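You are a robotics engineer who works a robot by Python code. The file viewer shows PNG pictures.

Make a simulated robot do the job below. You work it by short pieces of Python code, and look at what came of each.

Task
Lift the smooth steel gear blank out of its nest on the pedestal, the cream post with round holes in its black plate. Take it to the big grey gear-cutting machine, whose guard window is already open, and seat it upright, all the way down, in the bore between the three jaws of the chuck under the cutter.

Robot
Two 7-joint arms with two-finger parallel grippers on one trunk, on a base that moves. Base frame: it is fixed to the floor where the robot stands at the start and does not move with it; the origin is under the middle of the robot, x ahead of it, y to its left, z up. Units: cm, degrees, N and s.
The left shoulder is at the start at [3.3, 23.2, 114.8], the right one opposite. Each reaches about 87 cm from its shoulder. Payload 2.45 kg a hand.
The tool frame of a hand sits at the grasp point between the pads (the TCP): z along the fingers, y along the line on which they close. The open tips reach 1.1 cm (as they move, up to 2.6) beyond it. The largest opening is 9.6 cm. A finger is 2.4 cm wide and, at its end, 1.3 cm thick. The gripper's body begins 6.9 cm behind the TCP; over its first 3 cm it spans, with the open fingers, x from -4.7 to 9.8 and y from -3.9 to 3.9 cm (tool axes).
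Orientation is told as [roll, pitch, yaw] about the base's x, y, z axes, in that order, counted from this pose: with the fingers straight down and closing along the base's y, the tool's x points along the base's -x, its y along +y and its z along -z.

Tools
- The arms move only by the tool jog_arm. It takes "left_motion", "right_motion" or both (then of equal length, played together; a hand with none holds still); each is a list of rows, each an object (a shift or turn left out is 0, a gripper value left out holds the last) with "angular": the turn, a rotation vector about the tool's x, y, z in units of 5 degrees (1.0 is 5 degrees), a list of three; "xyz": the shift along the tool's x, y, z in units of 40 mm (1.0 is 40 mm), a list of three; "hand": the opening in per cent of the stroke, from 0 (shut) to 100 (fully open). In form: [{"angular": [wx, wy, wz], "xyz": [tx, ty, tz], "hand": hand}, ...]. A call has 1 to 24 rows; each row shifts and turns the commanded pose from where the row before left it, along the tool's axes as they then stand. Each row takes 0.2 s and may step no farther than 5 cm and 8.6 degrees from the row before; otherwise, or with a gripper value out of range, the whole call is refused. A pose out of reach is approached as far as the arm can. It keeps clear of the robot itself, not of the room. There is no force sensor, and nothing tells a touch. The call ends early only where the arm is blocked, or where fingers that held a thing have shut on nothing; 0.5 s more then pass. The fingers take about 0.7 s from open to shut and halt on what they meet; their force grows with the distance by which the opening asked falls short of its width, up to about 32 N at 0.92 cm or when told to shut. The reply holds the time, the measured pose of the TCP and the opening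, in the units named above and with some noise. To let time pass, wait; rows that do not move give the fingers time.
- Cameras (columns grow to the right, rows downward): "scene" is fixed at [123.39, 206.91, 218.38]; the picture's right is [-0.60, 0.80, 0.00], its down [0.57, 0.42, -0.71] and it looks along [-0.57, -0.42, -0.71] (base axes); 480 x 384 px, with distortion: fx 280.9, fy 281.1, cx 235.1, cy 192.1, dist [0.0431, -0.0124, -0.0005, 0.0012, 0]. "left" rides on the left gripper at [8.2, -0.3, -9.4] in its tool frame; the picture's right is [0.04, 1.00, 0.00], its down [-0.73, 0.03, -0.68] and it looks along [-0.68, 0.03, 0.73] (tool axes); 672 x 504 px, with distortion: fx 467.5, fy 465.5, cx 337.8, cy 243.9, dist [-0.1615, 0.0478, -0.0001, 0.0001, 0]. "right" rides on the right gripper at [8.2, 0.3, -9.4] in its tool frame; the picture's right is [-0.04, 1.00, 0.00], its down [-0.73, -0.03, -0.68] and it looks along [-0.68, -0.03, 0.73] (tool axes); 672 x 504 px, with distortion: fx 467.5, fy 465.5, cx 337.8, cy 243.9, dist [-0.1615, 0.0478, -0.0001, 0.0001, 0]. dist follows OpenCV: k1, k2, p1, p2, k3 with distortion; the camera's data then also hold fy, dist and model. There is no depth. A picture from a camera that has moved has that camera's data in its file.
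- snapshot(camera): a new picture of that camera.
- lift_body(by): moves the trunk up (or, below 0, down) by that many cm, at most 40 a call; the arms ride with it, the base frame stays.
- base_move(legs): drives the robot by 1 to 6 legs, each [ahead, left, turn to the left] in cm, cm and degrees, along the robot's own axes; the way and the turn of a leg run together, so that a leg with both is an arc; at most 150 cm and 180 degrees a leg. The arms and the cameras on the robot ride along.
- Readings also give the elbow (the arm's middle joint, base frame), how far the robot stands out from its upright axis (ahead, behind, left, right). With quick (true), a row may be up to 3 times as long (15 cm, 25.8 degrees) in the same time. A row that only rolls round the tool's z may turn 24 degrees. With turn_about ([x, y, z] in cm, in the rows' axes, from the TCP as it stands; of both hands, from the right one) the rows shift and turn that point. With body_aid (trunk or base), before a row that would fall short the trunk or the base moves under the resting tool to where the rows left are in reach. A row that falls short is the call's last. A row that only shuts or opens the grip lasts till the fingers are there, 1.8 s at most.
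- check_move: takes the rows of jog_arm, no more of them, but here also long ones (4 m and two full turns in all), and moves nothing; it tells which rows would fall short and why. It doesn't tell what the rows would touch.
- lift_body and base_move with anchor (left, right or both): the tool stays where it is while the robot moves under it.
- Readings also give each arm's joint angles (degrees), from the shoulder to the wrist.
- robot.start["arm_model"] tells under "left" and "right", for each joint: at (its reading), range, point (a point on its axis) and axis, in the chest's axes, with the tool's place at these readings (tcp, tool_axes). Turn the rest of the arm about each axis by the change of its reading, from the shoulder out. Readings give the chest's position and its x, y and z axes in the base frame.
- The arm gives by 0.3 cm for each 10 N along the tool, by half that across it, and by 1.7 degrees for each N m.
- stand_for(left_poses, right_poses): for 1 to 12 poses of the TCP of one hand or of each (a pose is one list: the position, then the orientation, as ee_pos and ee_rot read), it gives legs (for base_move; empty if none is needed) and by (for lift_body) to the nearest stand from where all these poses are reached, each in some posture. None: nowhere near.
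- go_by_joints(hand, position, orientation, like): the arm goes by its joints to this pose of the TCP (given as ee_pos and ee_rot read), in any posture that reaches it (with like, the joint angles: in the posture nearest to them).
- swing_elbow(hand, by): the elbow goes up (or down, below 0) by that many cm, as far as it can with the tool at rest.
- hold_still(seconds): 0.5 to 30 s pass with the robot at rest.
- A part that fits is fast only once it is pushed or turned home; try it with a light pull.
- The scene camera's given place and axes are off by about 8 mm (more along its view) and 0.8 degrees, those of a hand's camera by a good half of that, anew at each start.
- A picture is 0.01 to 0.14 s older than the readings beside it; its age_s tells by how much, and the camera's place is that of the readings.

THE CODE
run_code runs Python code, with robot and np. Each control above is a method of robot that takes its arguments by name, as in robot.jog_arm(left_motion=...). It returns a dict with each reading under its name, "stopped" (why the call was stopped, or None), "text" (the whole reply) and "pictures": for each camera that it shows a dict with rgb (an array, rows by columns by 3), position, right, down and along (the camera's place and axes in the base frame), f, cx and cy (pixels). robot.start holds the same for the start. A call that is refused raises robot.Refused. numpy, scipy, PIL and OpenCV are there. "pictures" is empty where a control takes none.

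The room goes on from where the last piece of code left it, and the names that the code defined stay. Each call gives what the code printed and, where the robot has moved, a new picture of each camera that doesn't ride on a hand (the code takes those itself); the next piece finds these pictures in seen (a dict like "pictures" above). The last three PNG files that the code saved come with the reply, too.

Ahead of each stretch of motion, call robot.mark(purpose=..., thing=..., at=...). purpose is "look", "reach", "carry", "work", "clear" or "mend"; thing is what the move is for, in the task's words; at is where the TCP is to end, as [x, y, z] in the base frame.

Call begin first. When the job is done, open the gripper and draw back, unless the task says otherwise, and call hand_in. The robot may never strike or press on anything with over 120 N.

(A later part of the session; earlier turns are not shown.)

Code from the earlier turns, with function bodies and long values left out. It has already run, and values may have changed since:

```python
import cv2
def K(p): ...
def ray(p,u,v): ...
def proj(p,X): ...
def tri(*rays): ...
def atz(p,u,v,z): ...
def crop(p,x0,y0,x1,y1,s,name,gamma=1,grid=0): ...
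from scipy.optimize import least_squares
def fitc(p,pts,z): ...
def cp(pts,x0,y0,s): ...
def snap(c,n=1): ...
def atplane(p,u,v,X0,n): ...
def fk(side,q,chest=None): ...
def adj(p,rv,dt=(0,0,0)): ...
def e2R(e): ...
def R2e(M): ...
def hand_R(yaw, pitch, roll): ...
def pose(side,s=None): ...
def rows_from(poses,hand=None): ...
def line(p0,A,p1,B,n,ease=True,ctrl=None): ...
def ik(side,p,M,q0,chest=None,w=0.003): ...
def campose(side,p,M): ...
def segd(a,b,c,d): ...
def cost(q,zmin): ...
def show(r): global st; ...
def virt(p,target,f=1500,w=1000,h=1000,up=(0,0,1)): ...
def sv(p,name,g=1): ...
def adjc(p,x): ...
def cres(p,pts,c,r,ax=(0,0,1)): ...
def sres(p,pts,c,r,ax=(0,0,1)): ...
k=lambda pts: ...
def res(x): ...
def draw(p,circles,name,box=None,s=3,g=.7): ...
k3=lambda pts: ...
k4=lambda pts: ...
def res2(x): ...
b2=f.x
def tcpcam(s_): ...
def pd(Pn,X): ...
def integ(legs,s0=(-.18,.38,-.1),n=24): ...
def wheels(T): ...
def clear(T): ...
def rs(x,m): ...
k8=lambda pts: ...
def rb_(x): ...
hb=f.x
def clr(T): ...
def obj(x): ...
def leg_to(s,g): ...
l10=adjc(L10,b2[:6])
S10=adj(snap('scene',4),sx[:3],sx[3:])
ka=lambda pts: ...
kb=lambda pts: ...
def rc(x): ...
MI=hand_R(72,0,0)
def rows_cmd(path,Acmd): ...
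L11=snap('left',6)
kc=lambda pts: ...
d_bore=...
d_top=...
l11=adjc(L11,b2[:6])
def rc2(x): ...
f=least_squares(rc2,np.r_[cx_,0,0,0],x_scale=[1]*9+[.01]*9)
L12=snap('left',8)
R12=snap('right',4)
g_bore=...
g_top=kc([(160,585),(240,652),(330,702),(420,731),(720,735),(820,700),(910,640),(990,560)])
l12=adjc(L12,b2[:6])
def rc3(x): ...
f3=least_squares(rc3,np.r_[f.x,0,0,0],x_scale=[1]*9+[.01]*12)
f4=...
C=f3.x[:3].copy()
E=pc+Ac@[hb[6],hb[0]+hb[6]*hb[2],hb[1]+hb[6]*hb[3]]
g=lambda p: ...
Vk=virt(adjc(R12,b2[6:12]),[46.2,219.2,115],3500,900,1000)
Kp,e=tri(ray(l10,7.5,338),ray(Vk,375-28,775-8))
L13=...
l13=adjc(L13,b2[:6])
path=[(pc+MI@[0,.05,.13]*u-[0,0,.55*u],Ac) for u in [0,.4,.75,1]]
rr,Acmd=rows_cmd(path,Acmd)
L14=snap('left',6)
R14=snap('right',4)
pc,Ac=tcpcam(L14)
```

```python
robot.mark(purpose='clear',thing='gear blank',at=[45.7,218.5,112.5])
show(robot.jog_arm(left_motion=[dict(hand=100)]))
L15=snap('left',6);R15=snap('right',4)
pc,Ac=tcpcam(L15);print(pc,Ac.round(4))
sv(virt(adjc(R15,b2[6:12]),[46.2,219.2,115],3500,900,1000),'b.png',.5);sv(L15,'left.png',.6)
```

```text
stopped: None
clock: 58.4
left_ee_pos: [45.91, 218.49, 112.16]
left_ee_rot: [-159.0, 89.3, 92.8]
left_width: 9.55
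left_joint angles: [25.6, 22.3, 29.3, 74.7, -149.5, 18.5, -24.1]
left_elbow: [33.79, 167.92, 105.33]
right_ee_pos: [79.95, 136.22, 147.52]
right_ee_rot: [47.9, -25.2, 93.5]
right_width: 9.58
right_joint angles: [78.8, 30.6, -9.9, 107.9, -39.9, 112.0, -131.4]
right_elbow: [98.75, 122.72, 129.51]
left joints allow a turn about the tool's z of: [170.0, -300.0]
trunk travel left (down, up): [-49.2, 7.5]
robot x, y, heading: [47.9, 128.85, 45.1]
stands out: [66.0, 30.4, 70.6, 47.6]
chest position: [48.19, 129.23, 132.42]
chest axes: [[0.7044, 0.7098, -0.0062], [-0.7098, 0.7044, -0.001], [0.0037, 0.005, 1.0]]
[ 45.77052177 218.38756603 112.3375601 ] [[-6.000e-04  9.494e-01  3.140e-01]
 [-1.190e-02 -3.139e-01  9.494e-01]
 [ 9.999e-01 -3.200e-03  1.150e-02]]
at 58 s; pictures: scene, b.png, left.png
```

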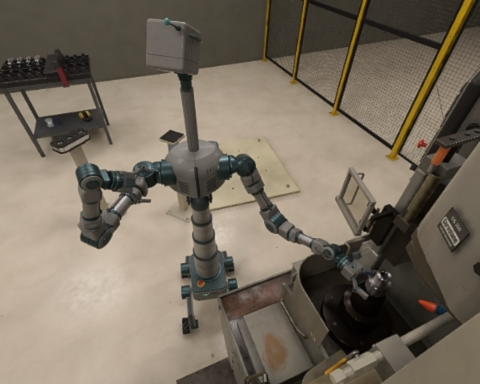

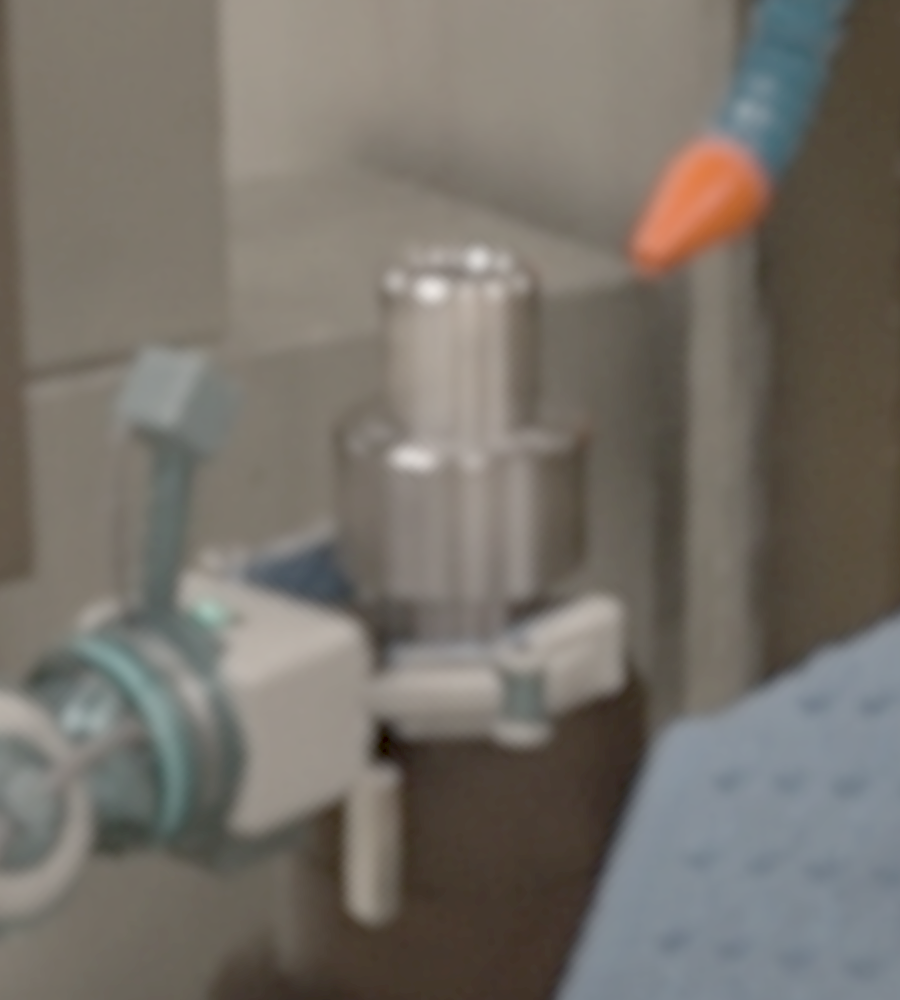

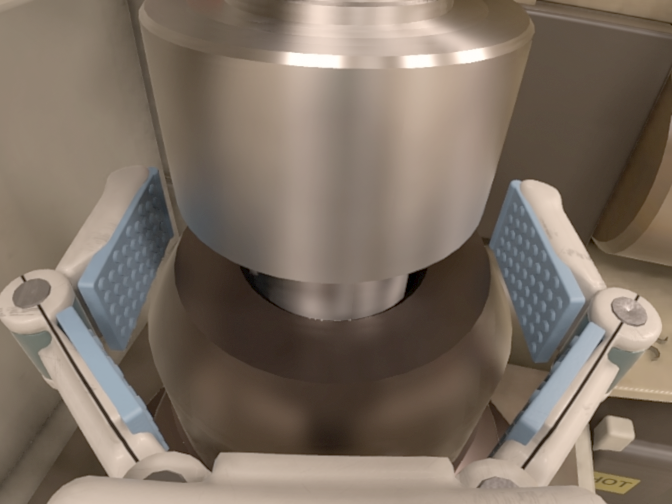

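```python
l15=adjc(L15,b2[:6])
draw(l15,[(C,2.8),(C,4.61),([*C[:2],112.46+hb[4]],3.88),([*C[:2],112.46+hb[5]],3.88)],'a.png',(120,0,560,400),3,.55)
a=L11['rgb'][340:450,240:400].astype(float);a=np.clip(a/14*255,0,255).astype(np.uint8);crop(a,0,0,160,110,6,'b.png')
a=S10['rgb'][275:305,358:390].astype(float);a=np.clip(a/25*255,0,255).astype(np.uint8);crop(a,0,0,32,30,20,'c.png')
```

```text
at 58 s; pictures: a.png, b.png, c.png
```

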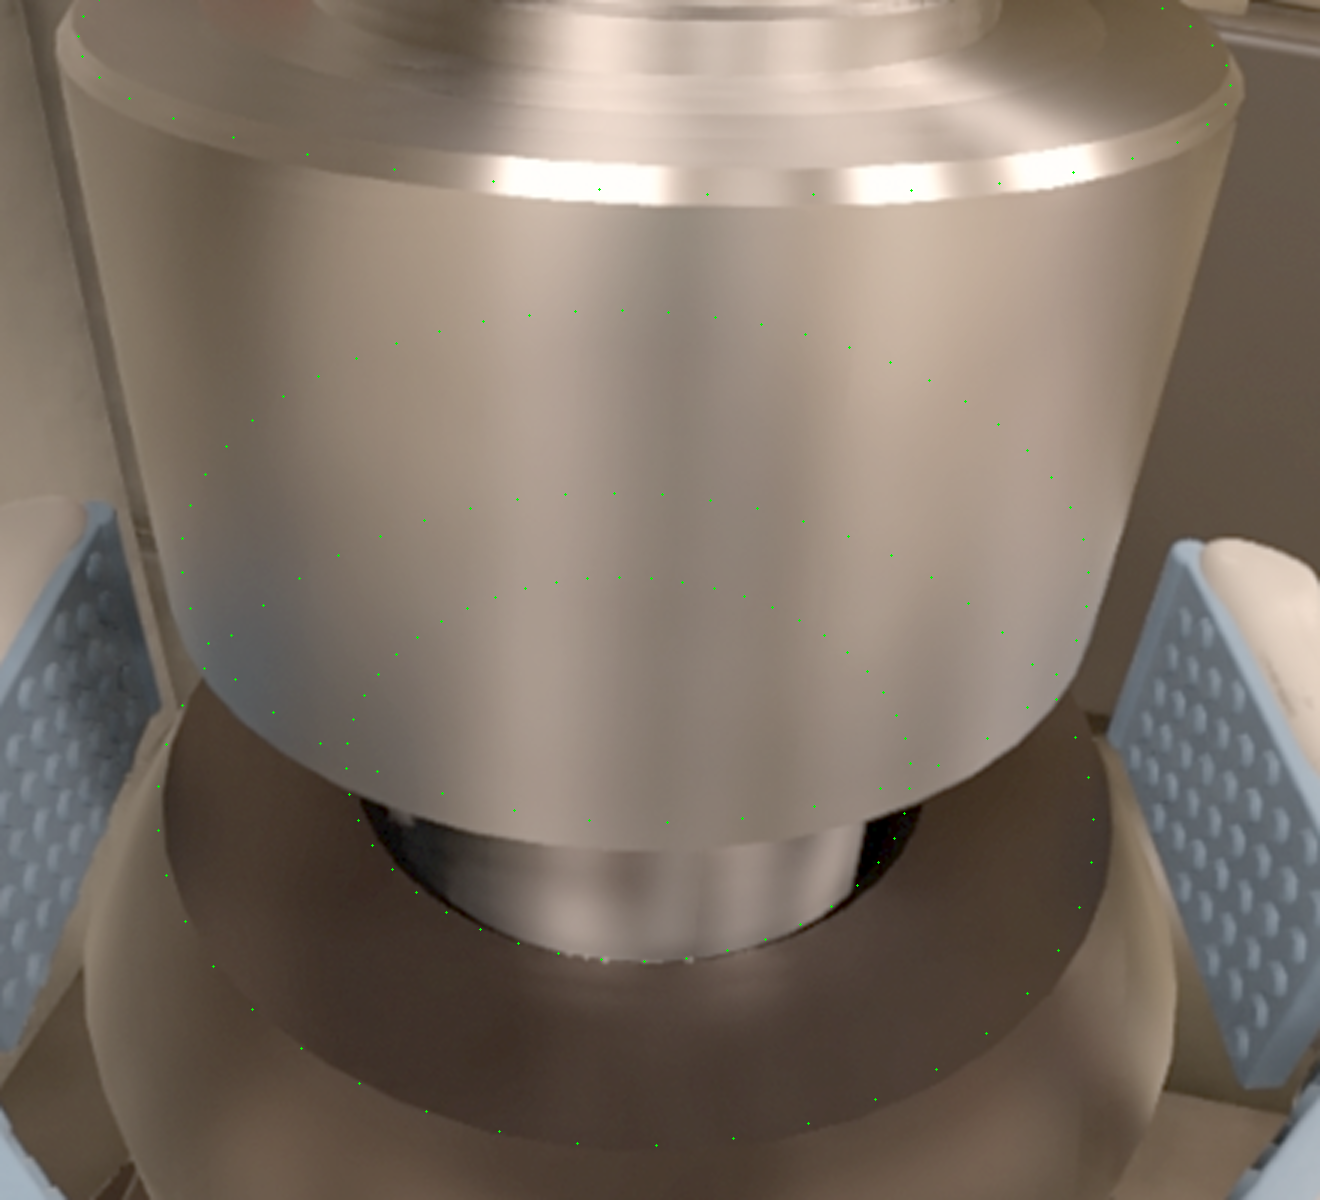

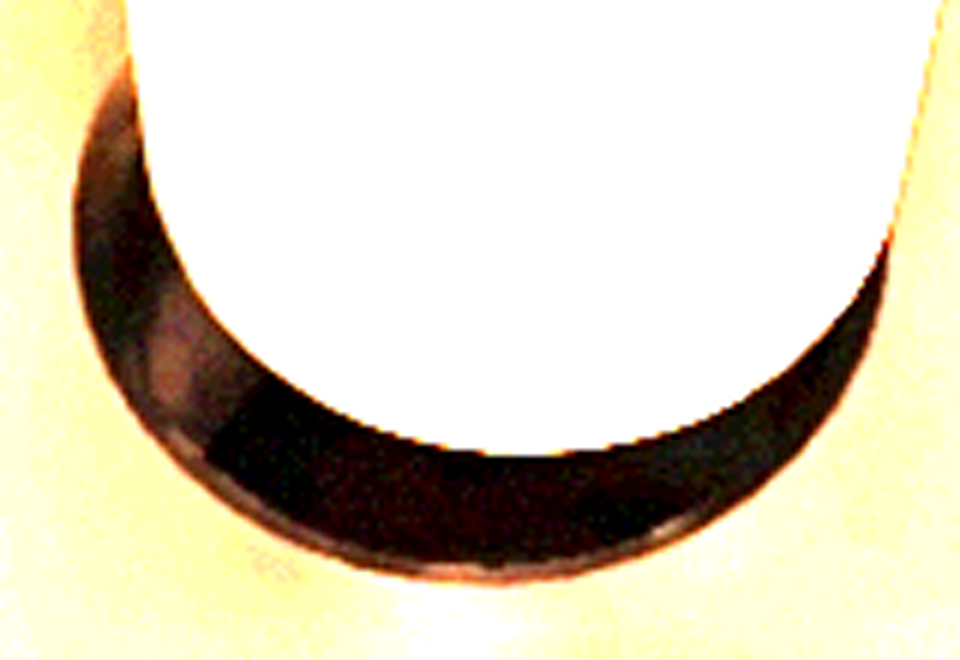

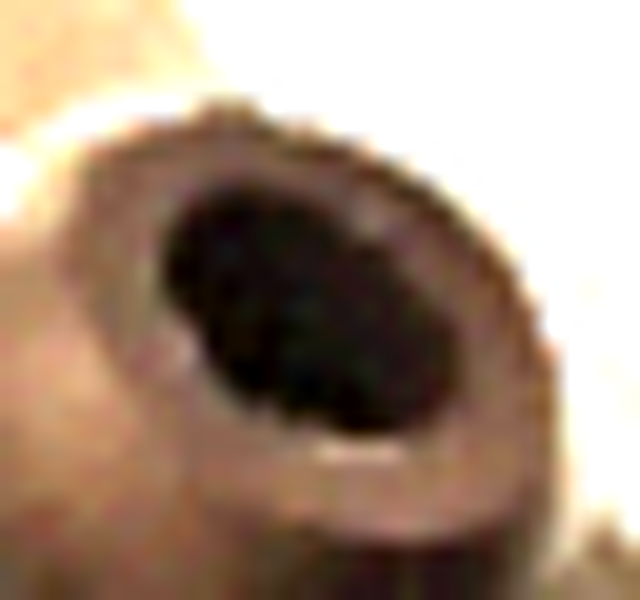

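```python
kd=lambda pts:cp(pts,120,0,3)
h_top=kd([(200,685),(168,760),(166,840),(200,925),(290,1030),(420,1107),(570,1142),(680,1146),(810,1125),(940,1075),(1040,995),(1100,895),(1111,810),(1095,740)])
h_bore=kd([(360,802),(395,865),(450,910),(540,948),(650,964),(760,943),(850,903),(900,858),(922,808)])
h_bt=kd([(62,62),(130,112),(260,158),(400,183),(520,197),(660,206),(800,207),(920,202),(1060,186),(1170,158),(1235,115)])
h_bb=kd([(188,645),(215,692),(290,760),(390,812),(520,842),(650,852),(790,839),(900,810),(1000,755),(1065,690)])
h_s=kd([(85,190),(125,380),(168,570),(1205,240),(1160,410),(1105,585)])
fc=least_squares(lambda x:np.r_[cres(l15,h_top,x,4.61),cres(l15,h_bore,x,2.8)],C)
def rb2(x):
    ax=np.array([x[3],x[4],1]);return np.r_[cres(l15,h_bb,x[:3],3.88,ax),cres(l15,h_bt,x[:3]+ax*(hb[4]-hb[5]),3.88,ax),sres(l15,h_s,x[:3],3.88,ax)]
fb=least_squares(rb2,[*C[:2],113.6,0,0])
print('chuck',fc.x.round(2),'collar bottom',fb.x[:3].round(2),'tilt deg',np.degrees(fb.x[3:]).round(2),'rms',np.sqrt(np.mean(fb.fun**2)).round(2))
print('depth',(hb[5]+7.5)-(fb.x[2]-fc.x[2]))
q=dict(l11);q['rgb']=np.clip(L11['rgb']/16*255,0,255).astype(np.uint8)
c11=np.r_[fitc(l11,d_bore,110.78)[0][:2],110.78]
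draw(q,[(c11-[0,0,5.9],2.55)],'a.png',(240,340,400,450),6,1)
draw(q,[(c11-[0,0,4],2.55),(c11-[0,0,8.5],2.55)],'b.png',(240,340,400,450),6,1)
```

```text
chuck [ 46.09 219.23 110.88] collar bottom [ 45.9  219.06 113.57] tilt deg [0.14 0.51] rms 0.72
depth 5.916382077028082
at 58 s; pictures: a.png, b.png
```

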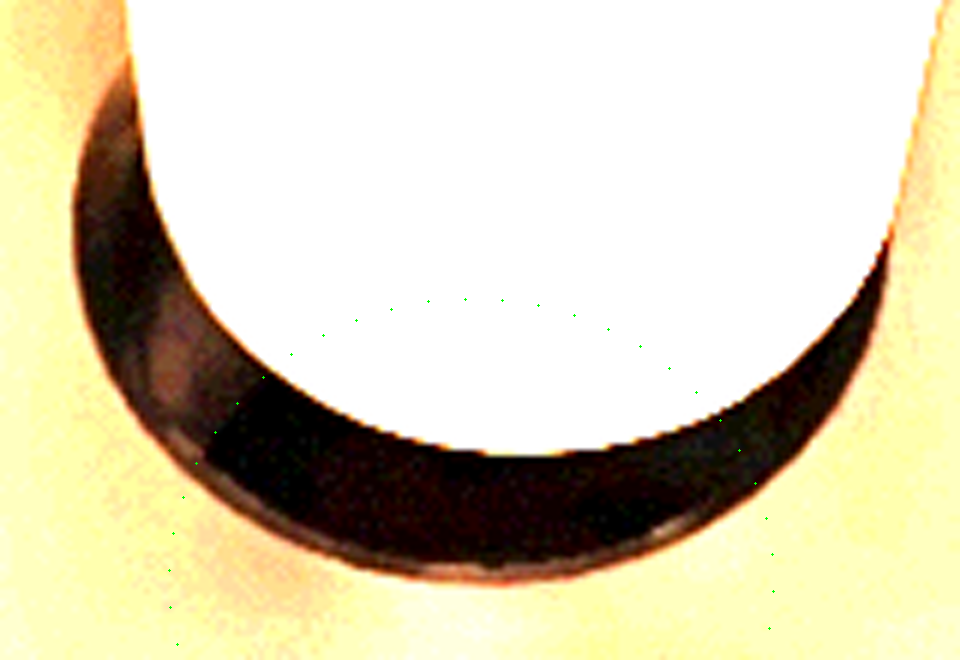

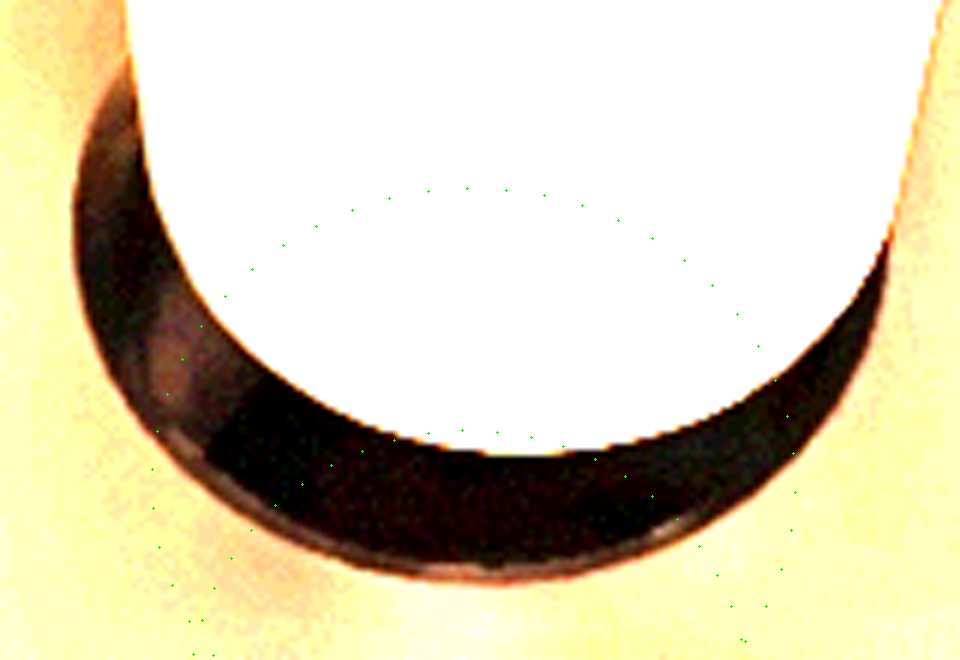

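```python
END=pc+MI@[3,2,-26]
path=line(pc,Ac,END,Ac,11,ctrl=pc+MI@[1.2,0,-13])
rr,Acmd2=rows_cmd(path,Acmd)
ck=robot.check_move(left_motion=rr)['text'];print(ck)
if 'every row' in ck:
    robot.mark(purpose='clear',thing='gear blank',at=END.round(2).tolist())
    show(robot.jog_arm(left_motion=rr))
    L16=snap('left',4);R16=snap('right',4)
    sv(virt(adjc(R16,b2[6:12]),[46.2,219.2,115],3500,900,1000),'b.png',.5);sv(L16,'left.png',.6)
```

```text
every row is in reach
stopped: None
clock: 61.7
left_ee_pos: [39.61, 193.29, 115.46]
left_ee_rot: [-156.1, 89.2, 95.7]
left_width: 9.55
left_joint angles: [-5.1, -1.2, 43.0, 133.2, -154.0, 40.0, -17.7]
left_elbow: [31.32, 147.01, 98.05]
right_ee_pos: [80.02, 136.02, 147.49]
right_ee_rot: [47.9, -25.3, 93.5]
right_width: 9.58
right_joint angles: [78.8, 30.5, -9.9, 107.6, -40.0, 112.1, -131.5]
right_elbow: [98.75, 122.72, 129.51]
left joints allow a turn about the tool's z of: [170.0, -110.0]
trunk travel left (down, up): [-49.2, 7.5]
robot x, y, heading: [47.9, 128.85, 45.1]
stands out: [43.7, 30.4, 57.3, 47.7]
chest position: [48.2, 129.04, 132.4]
chest axes: [[0.7043, 0.7098, -0.0052], [-0.7098, 0.7044, 0.0001], [0.0037, 0.0036, 1.0]]
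at 62 s; pictures: scene, b.png, left.png
```

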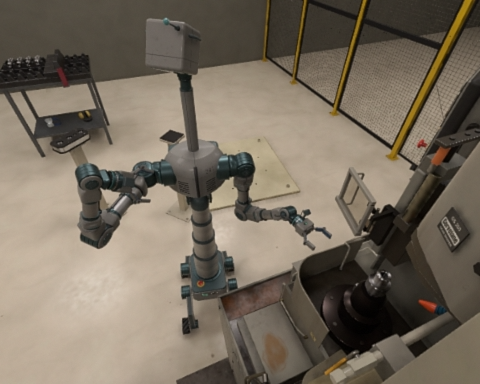

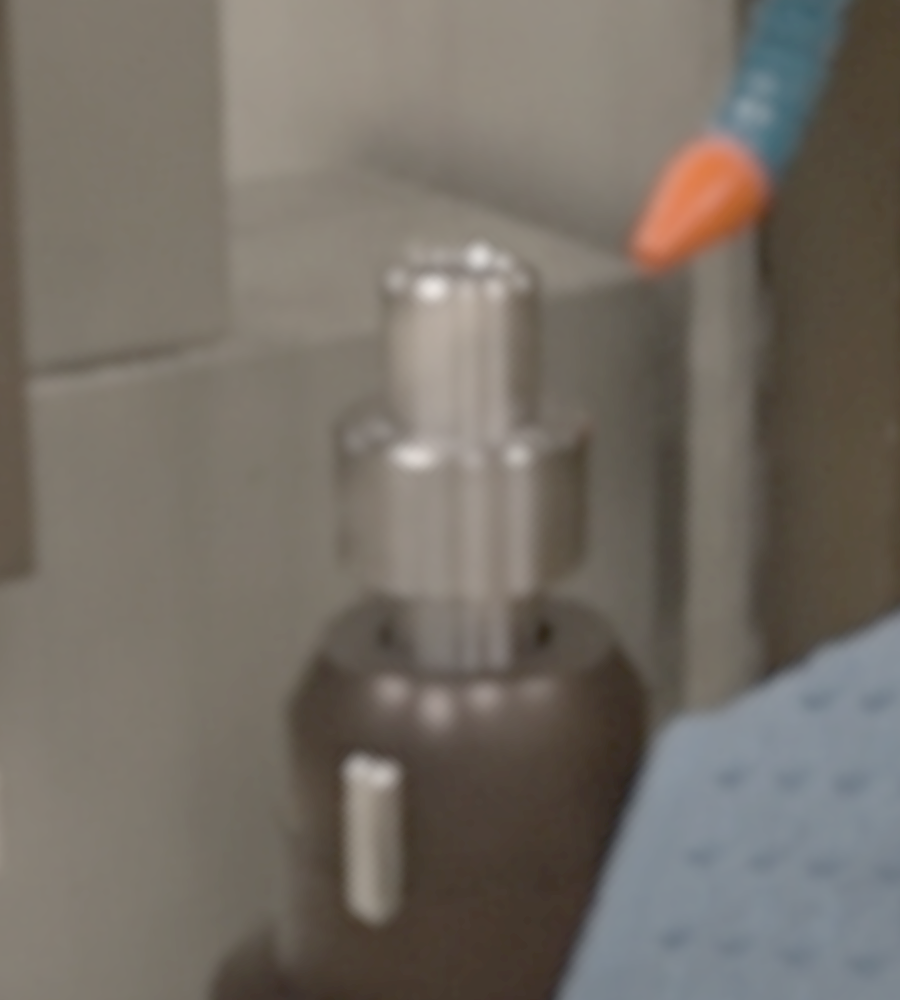

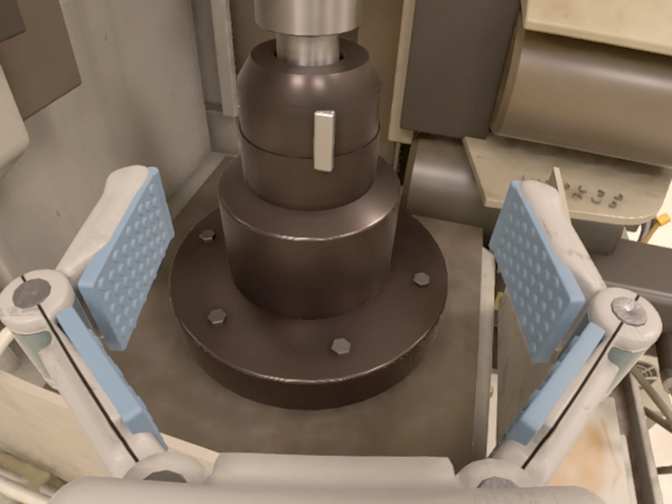

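Request:
hand_in()

```text
Handed in.
```

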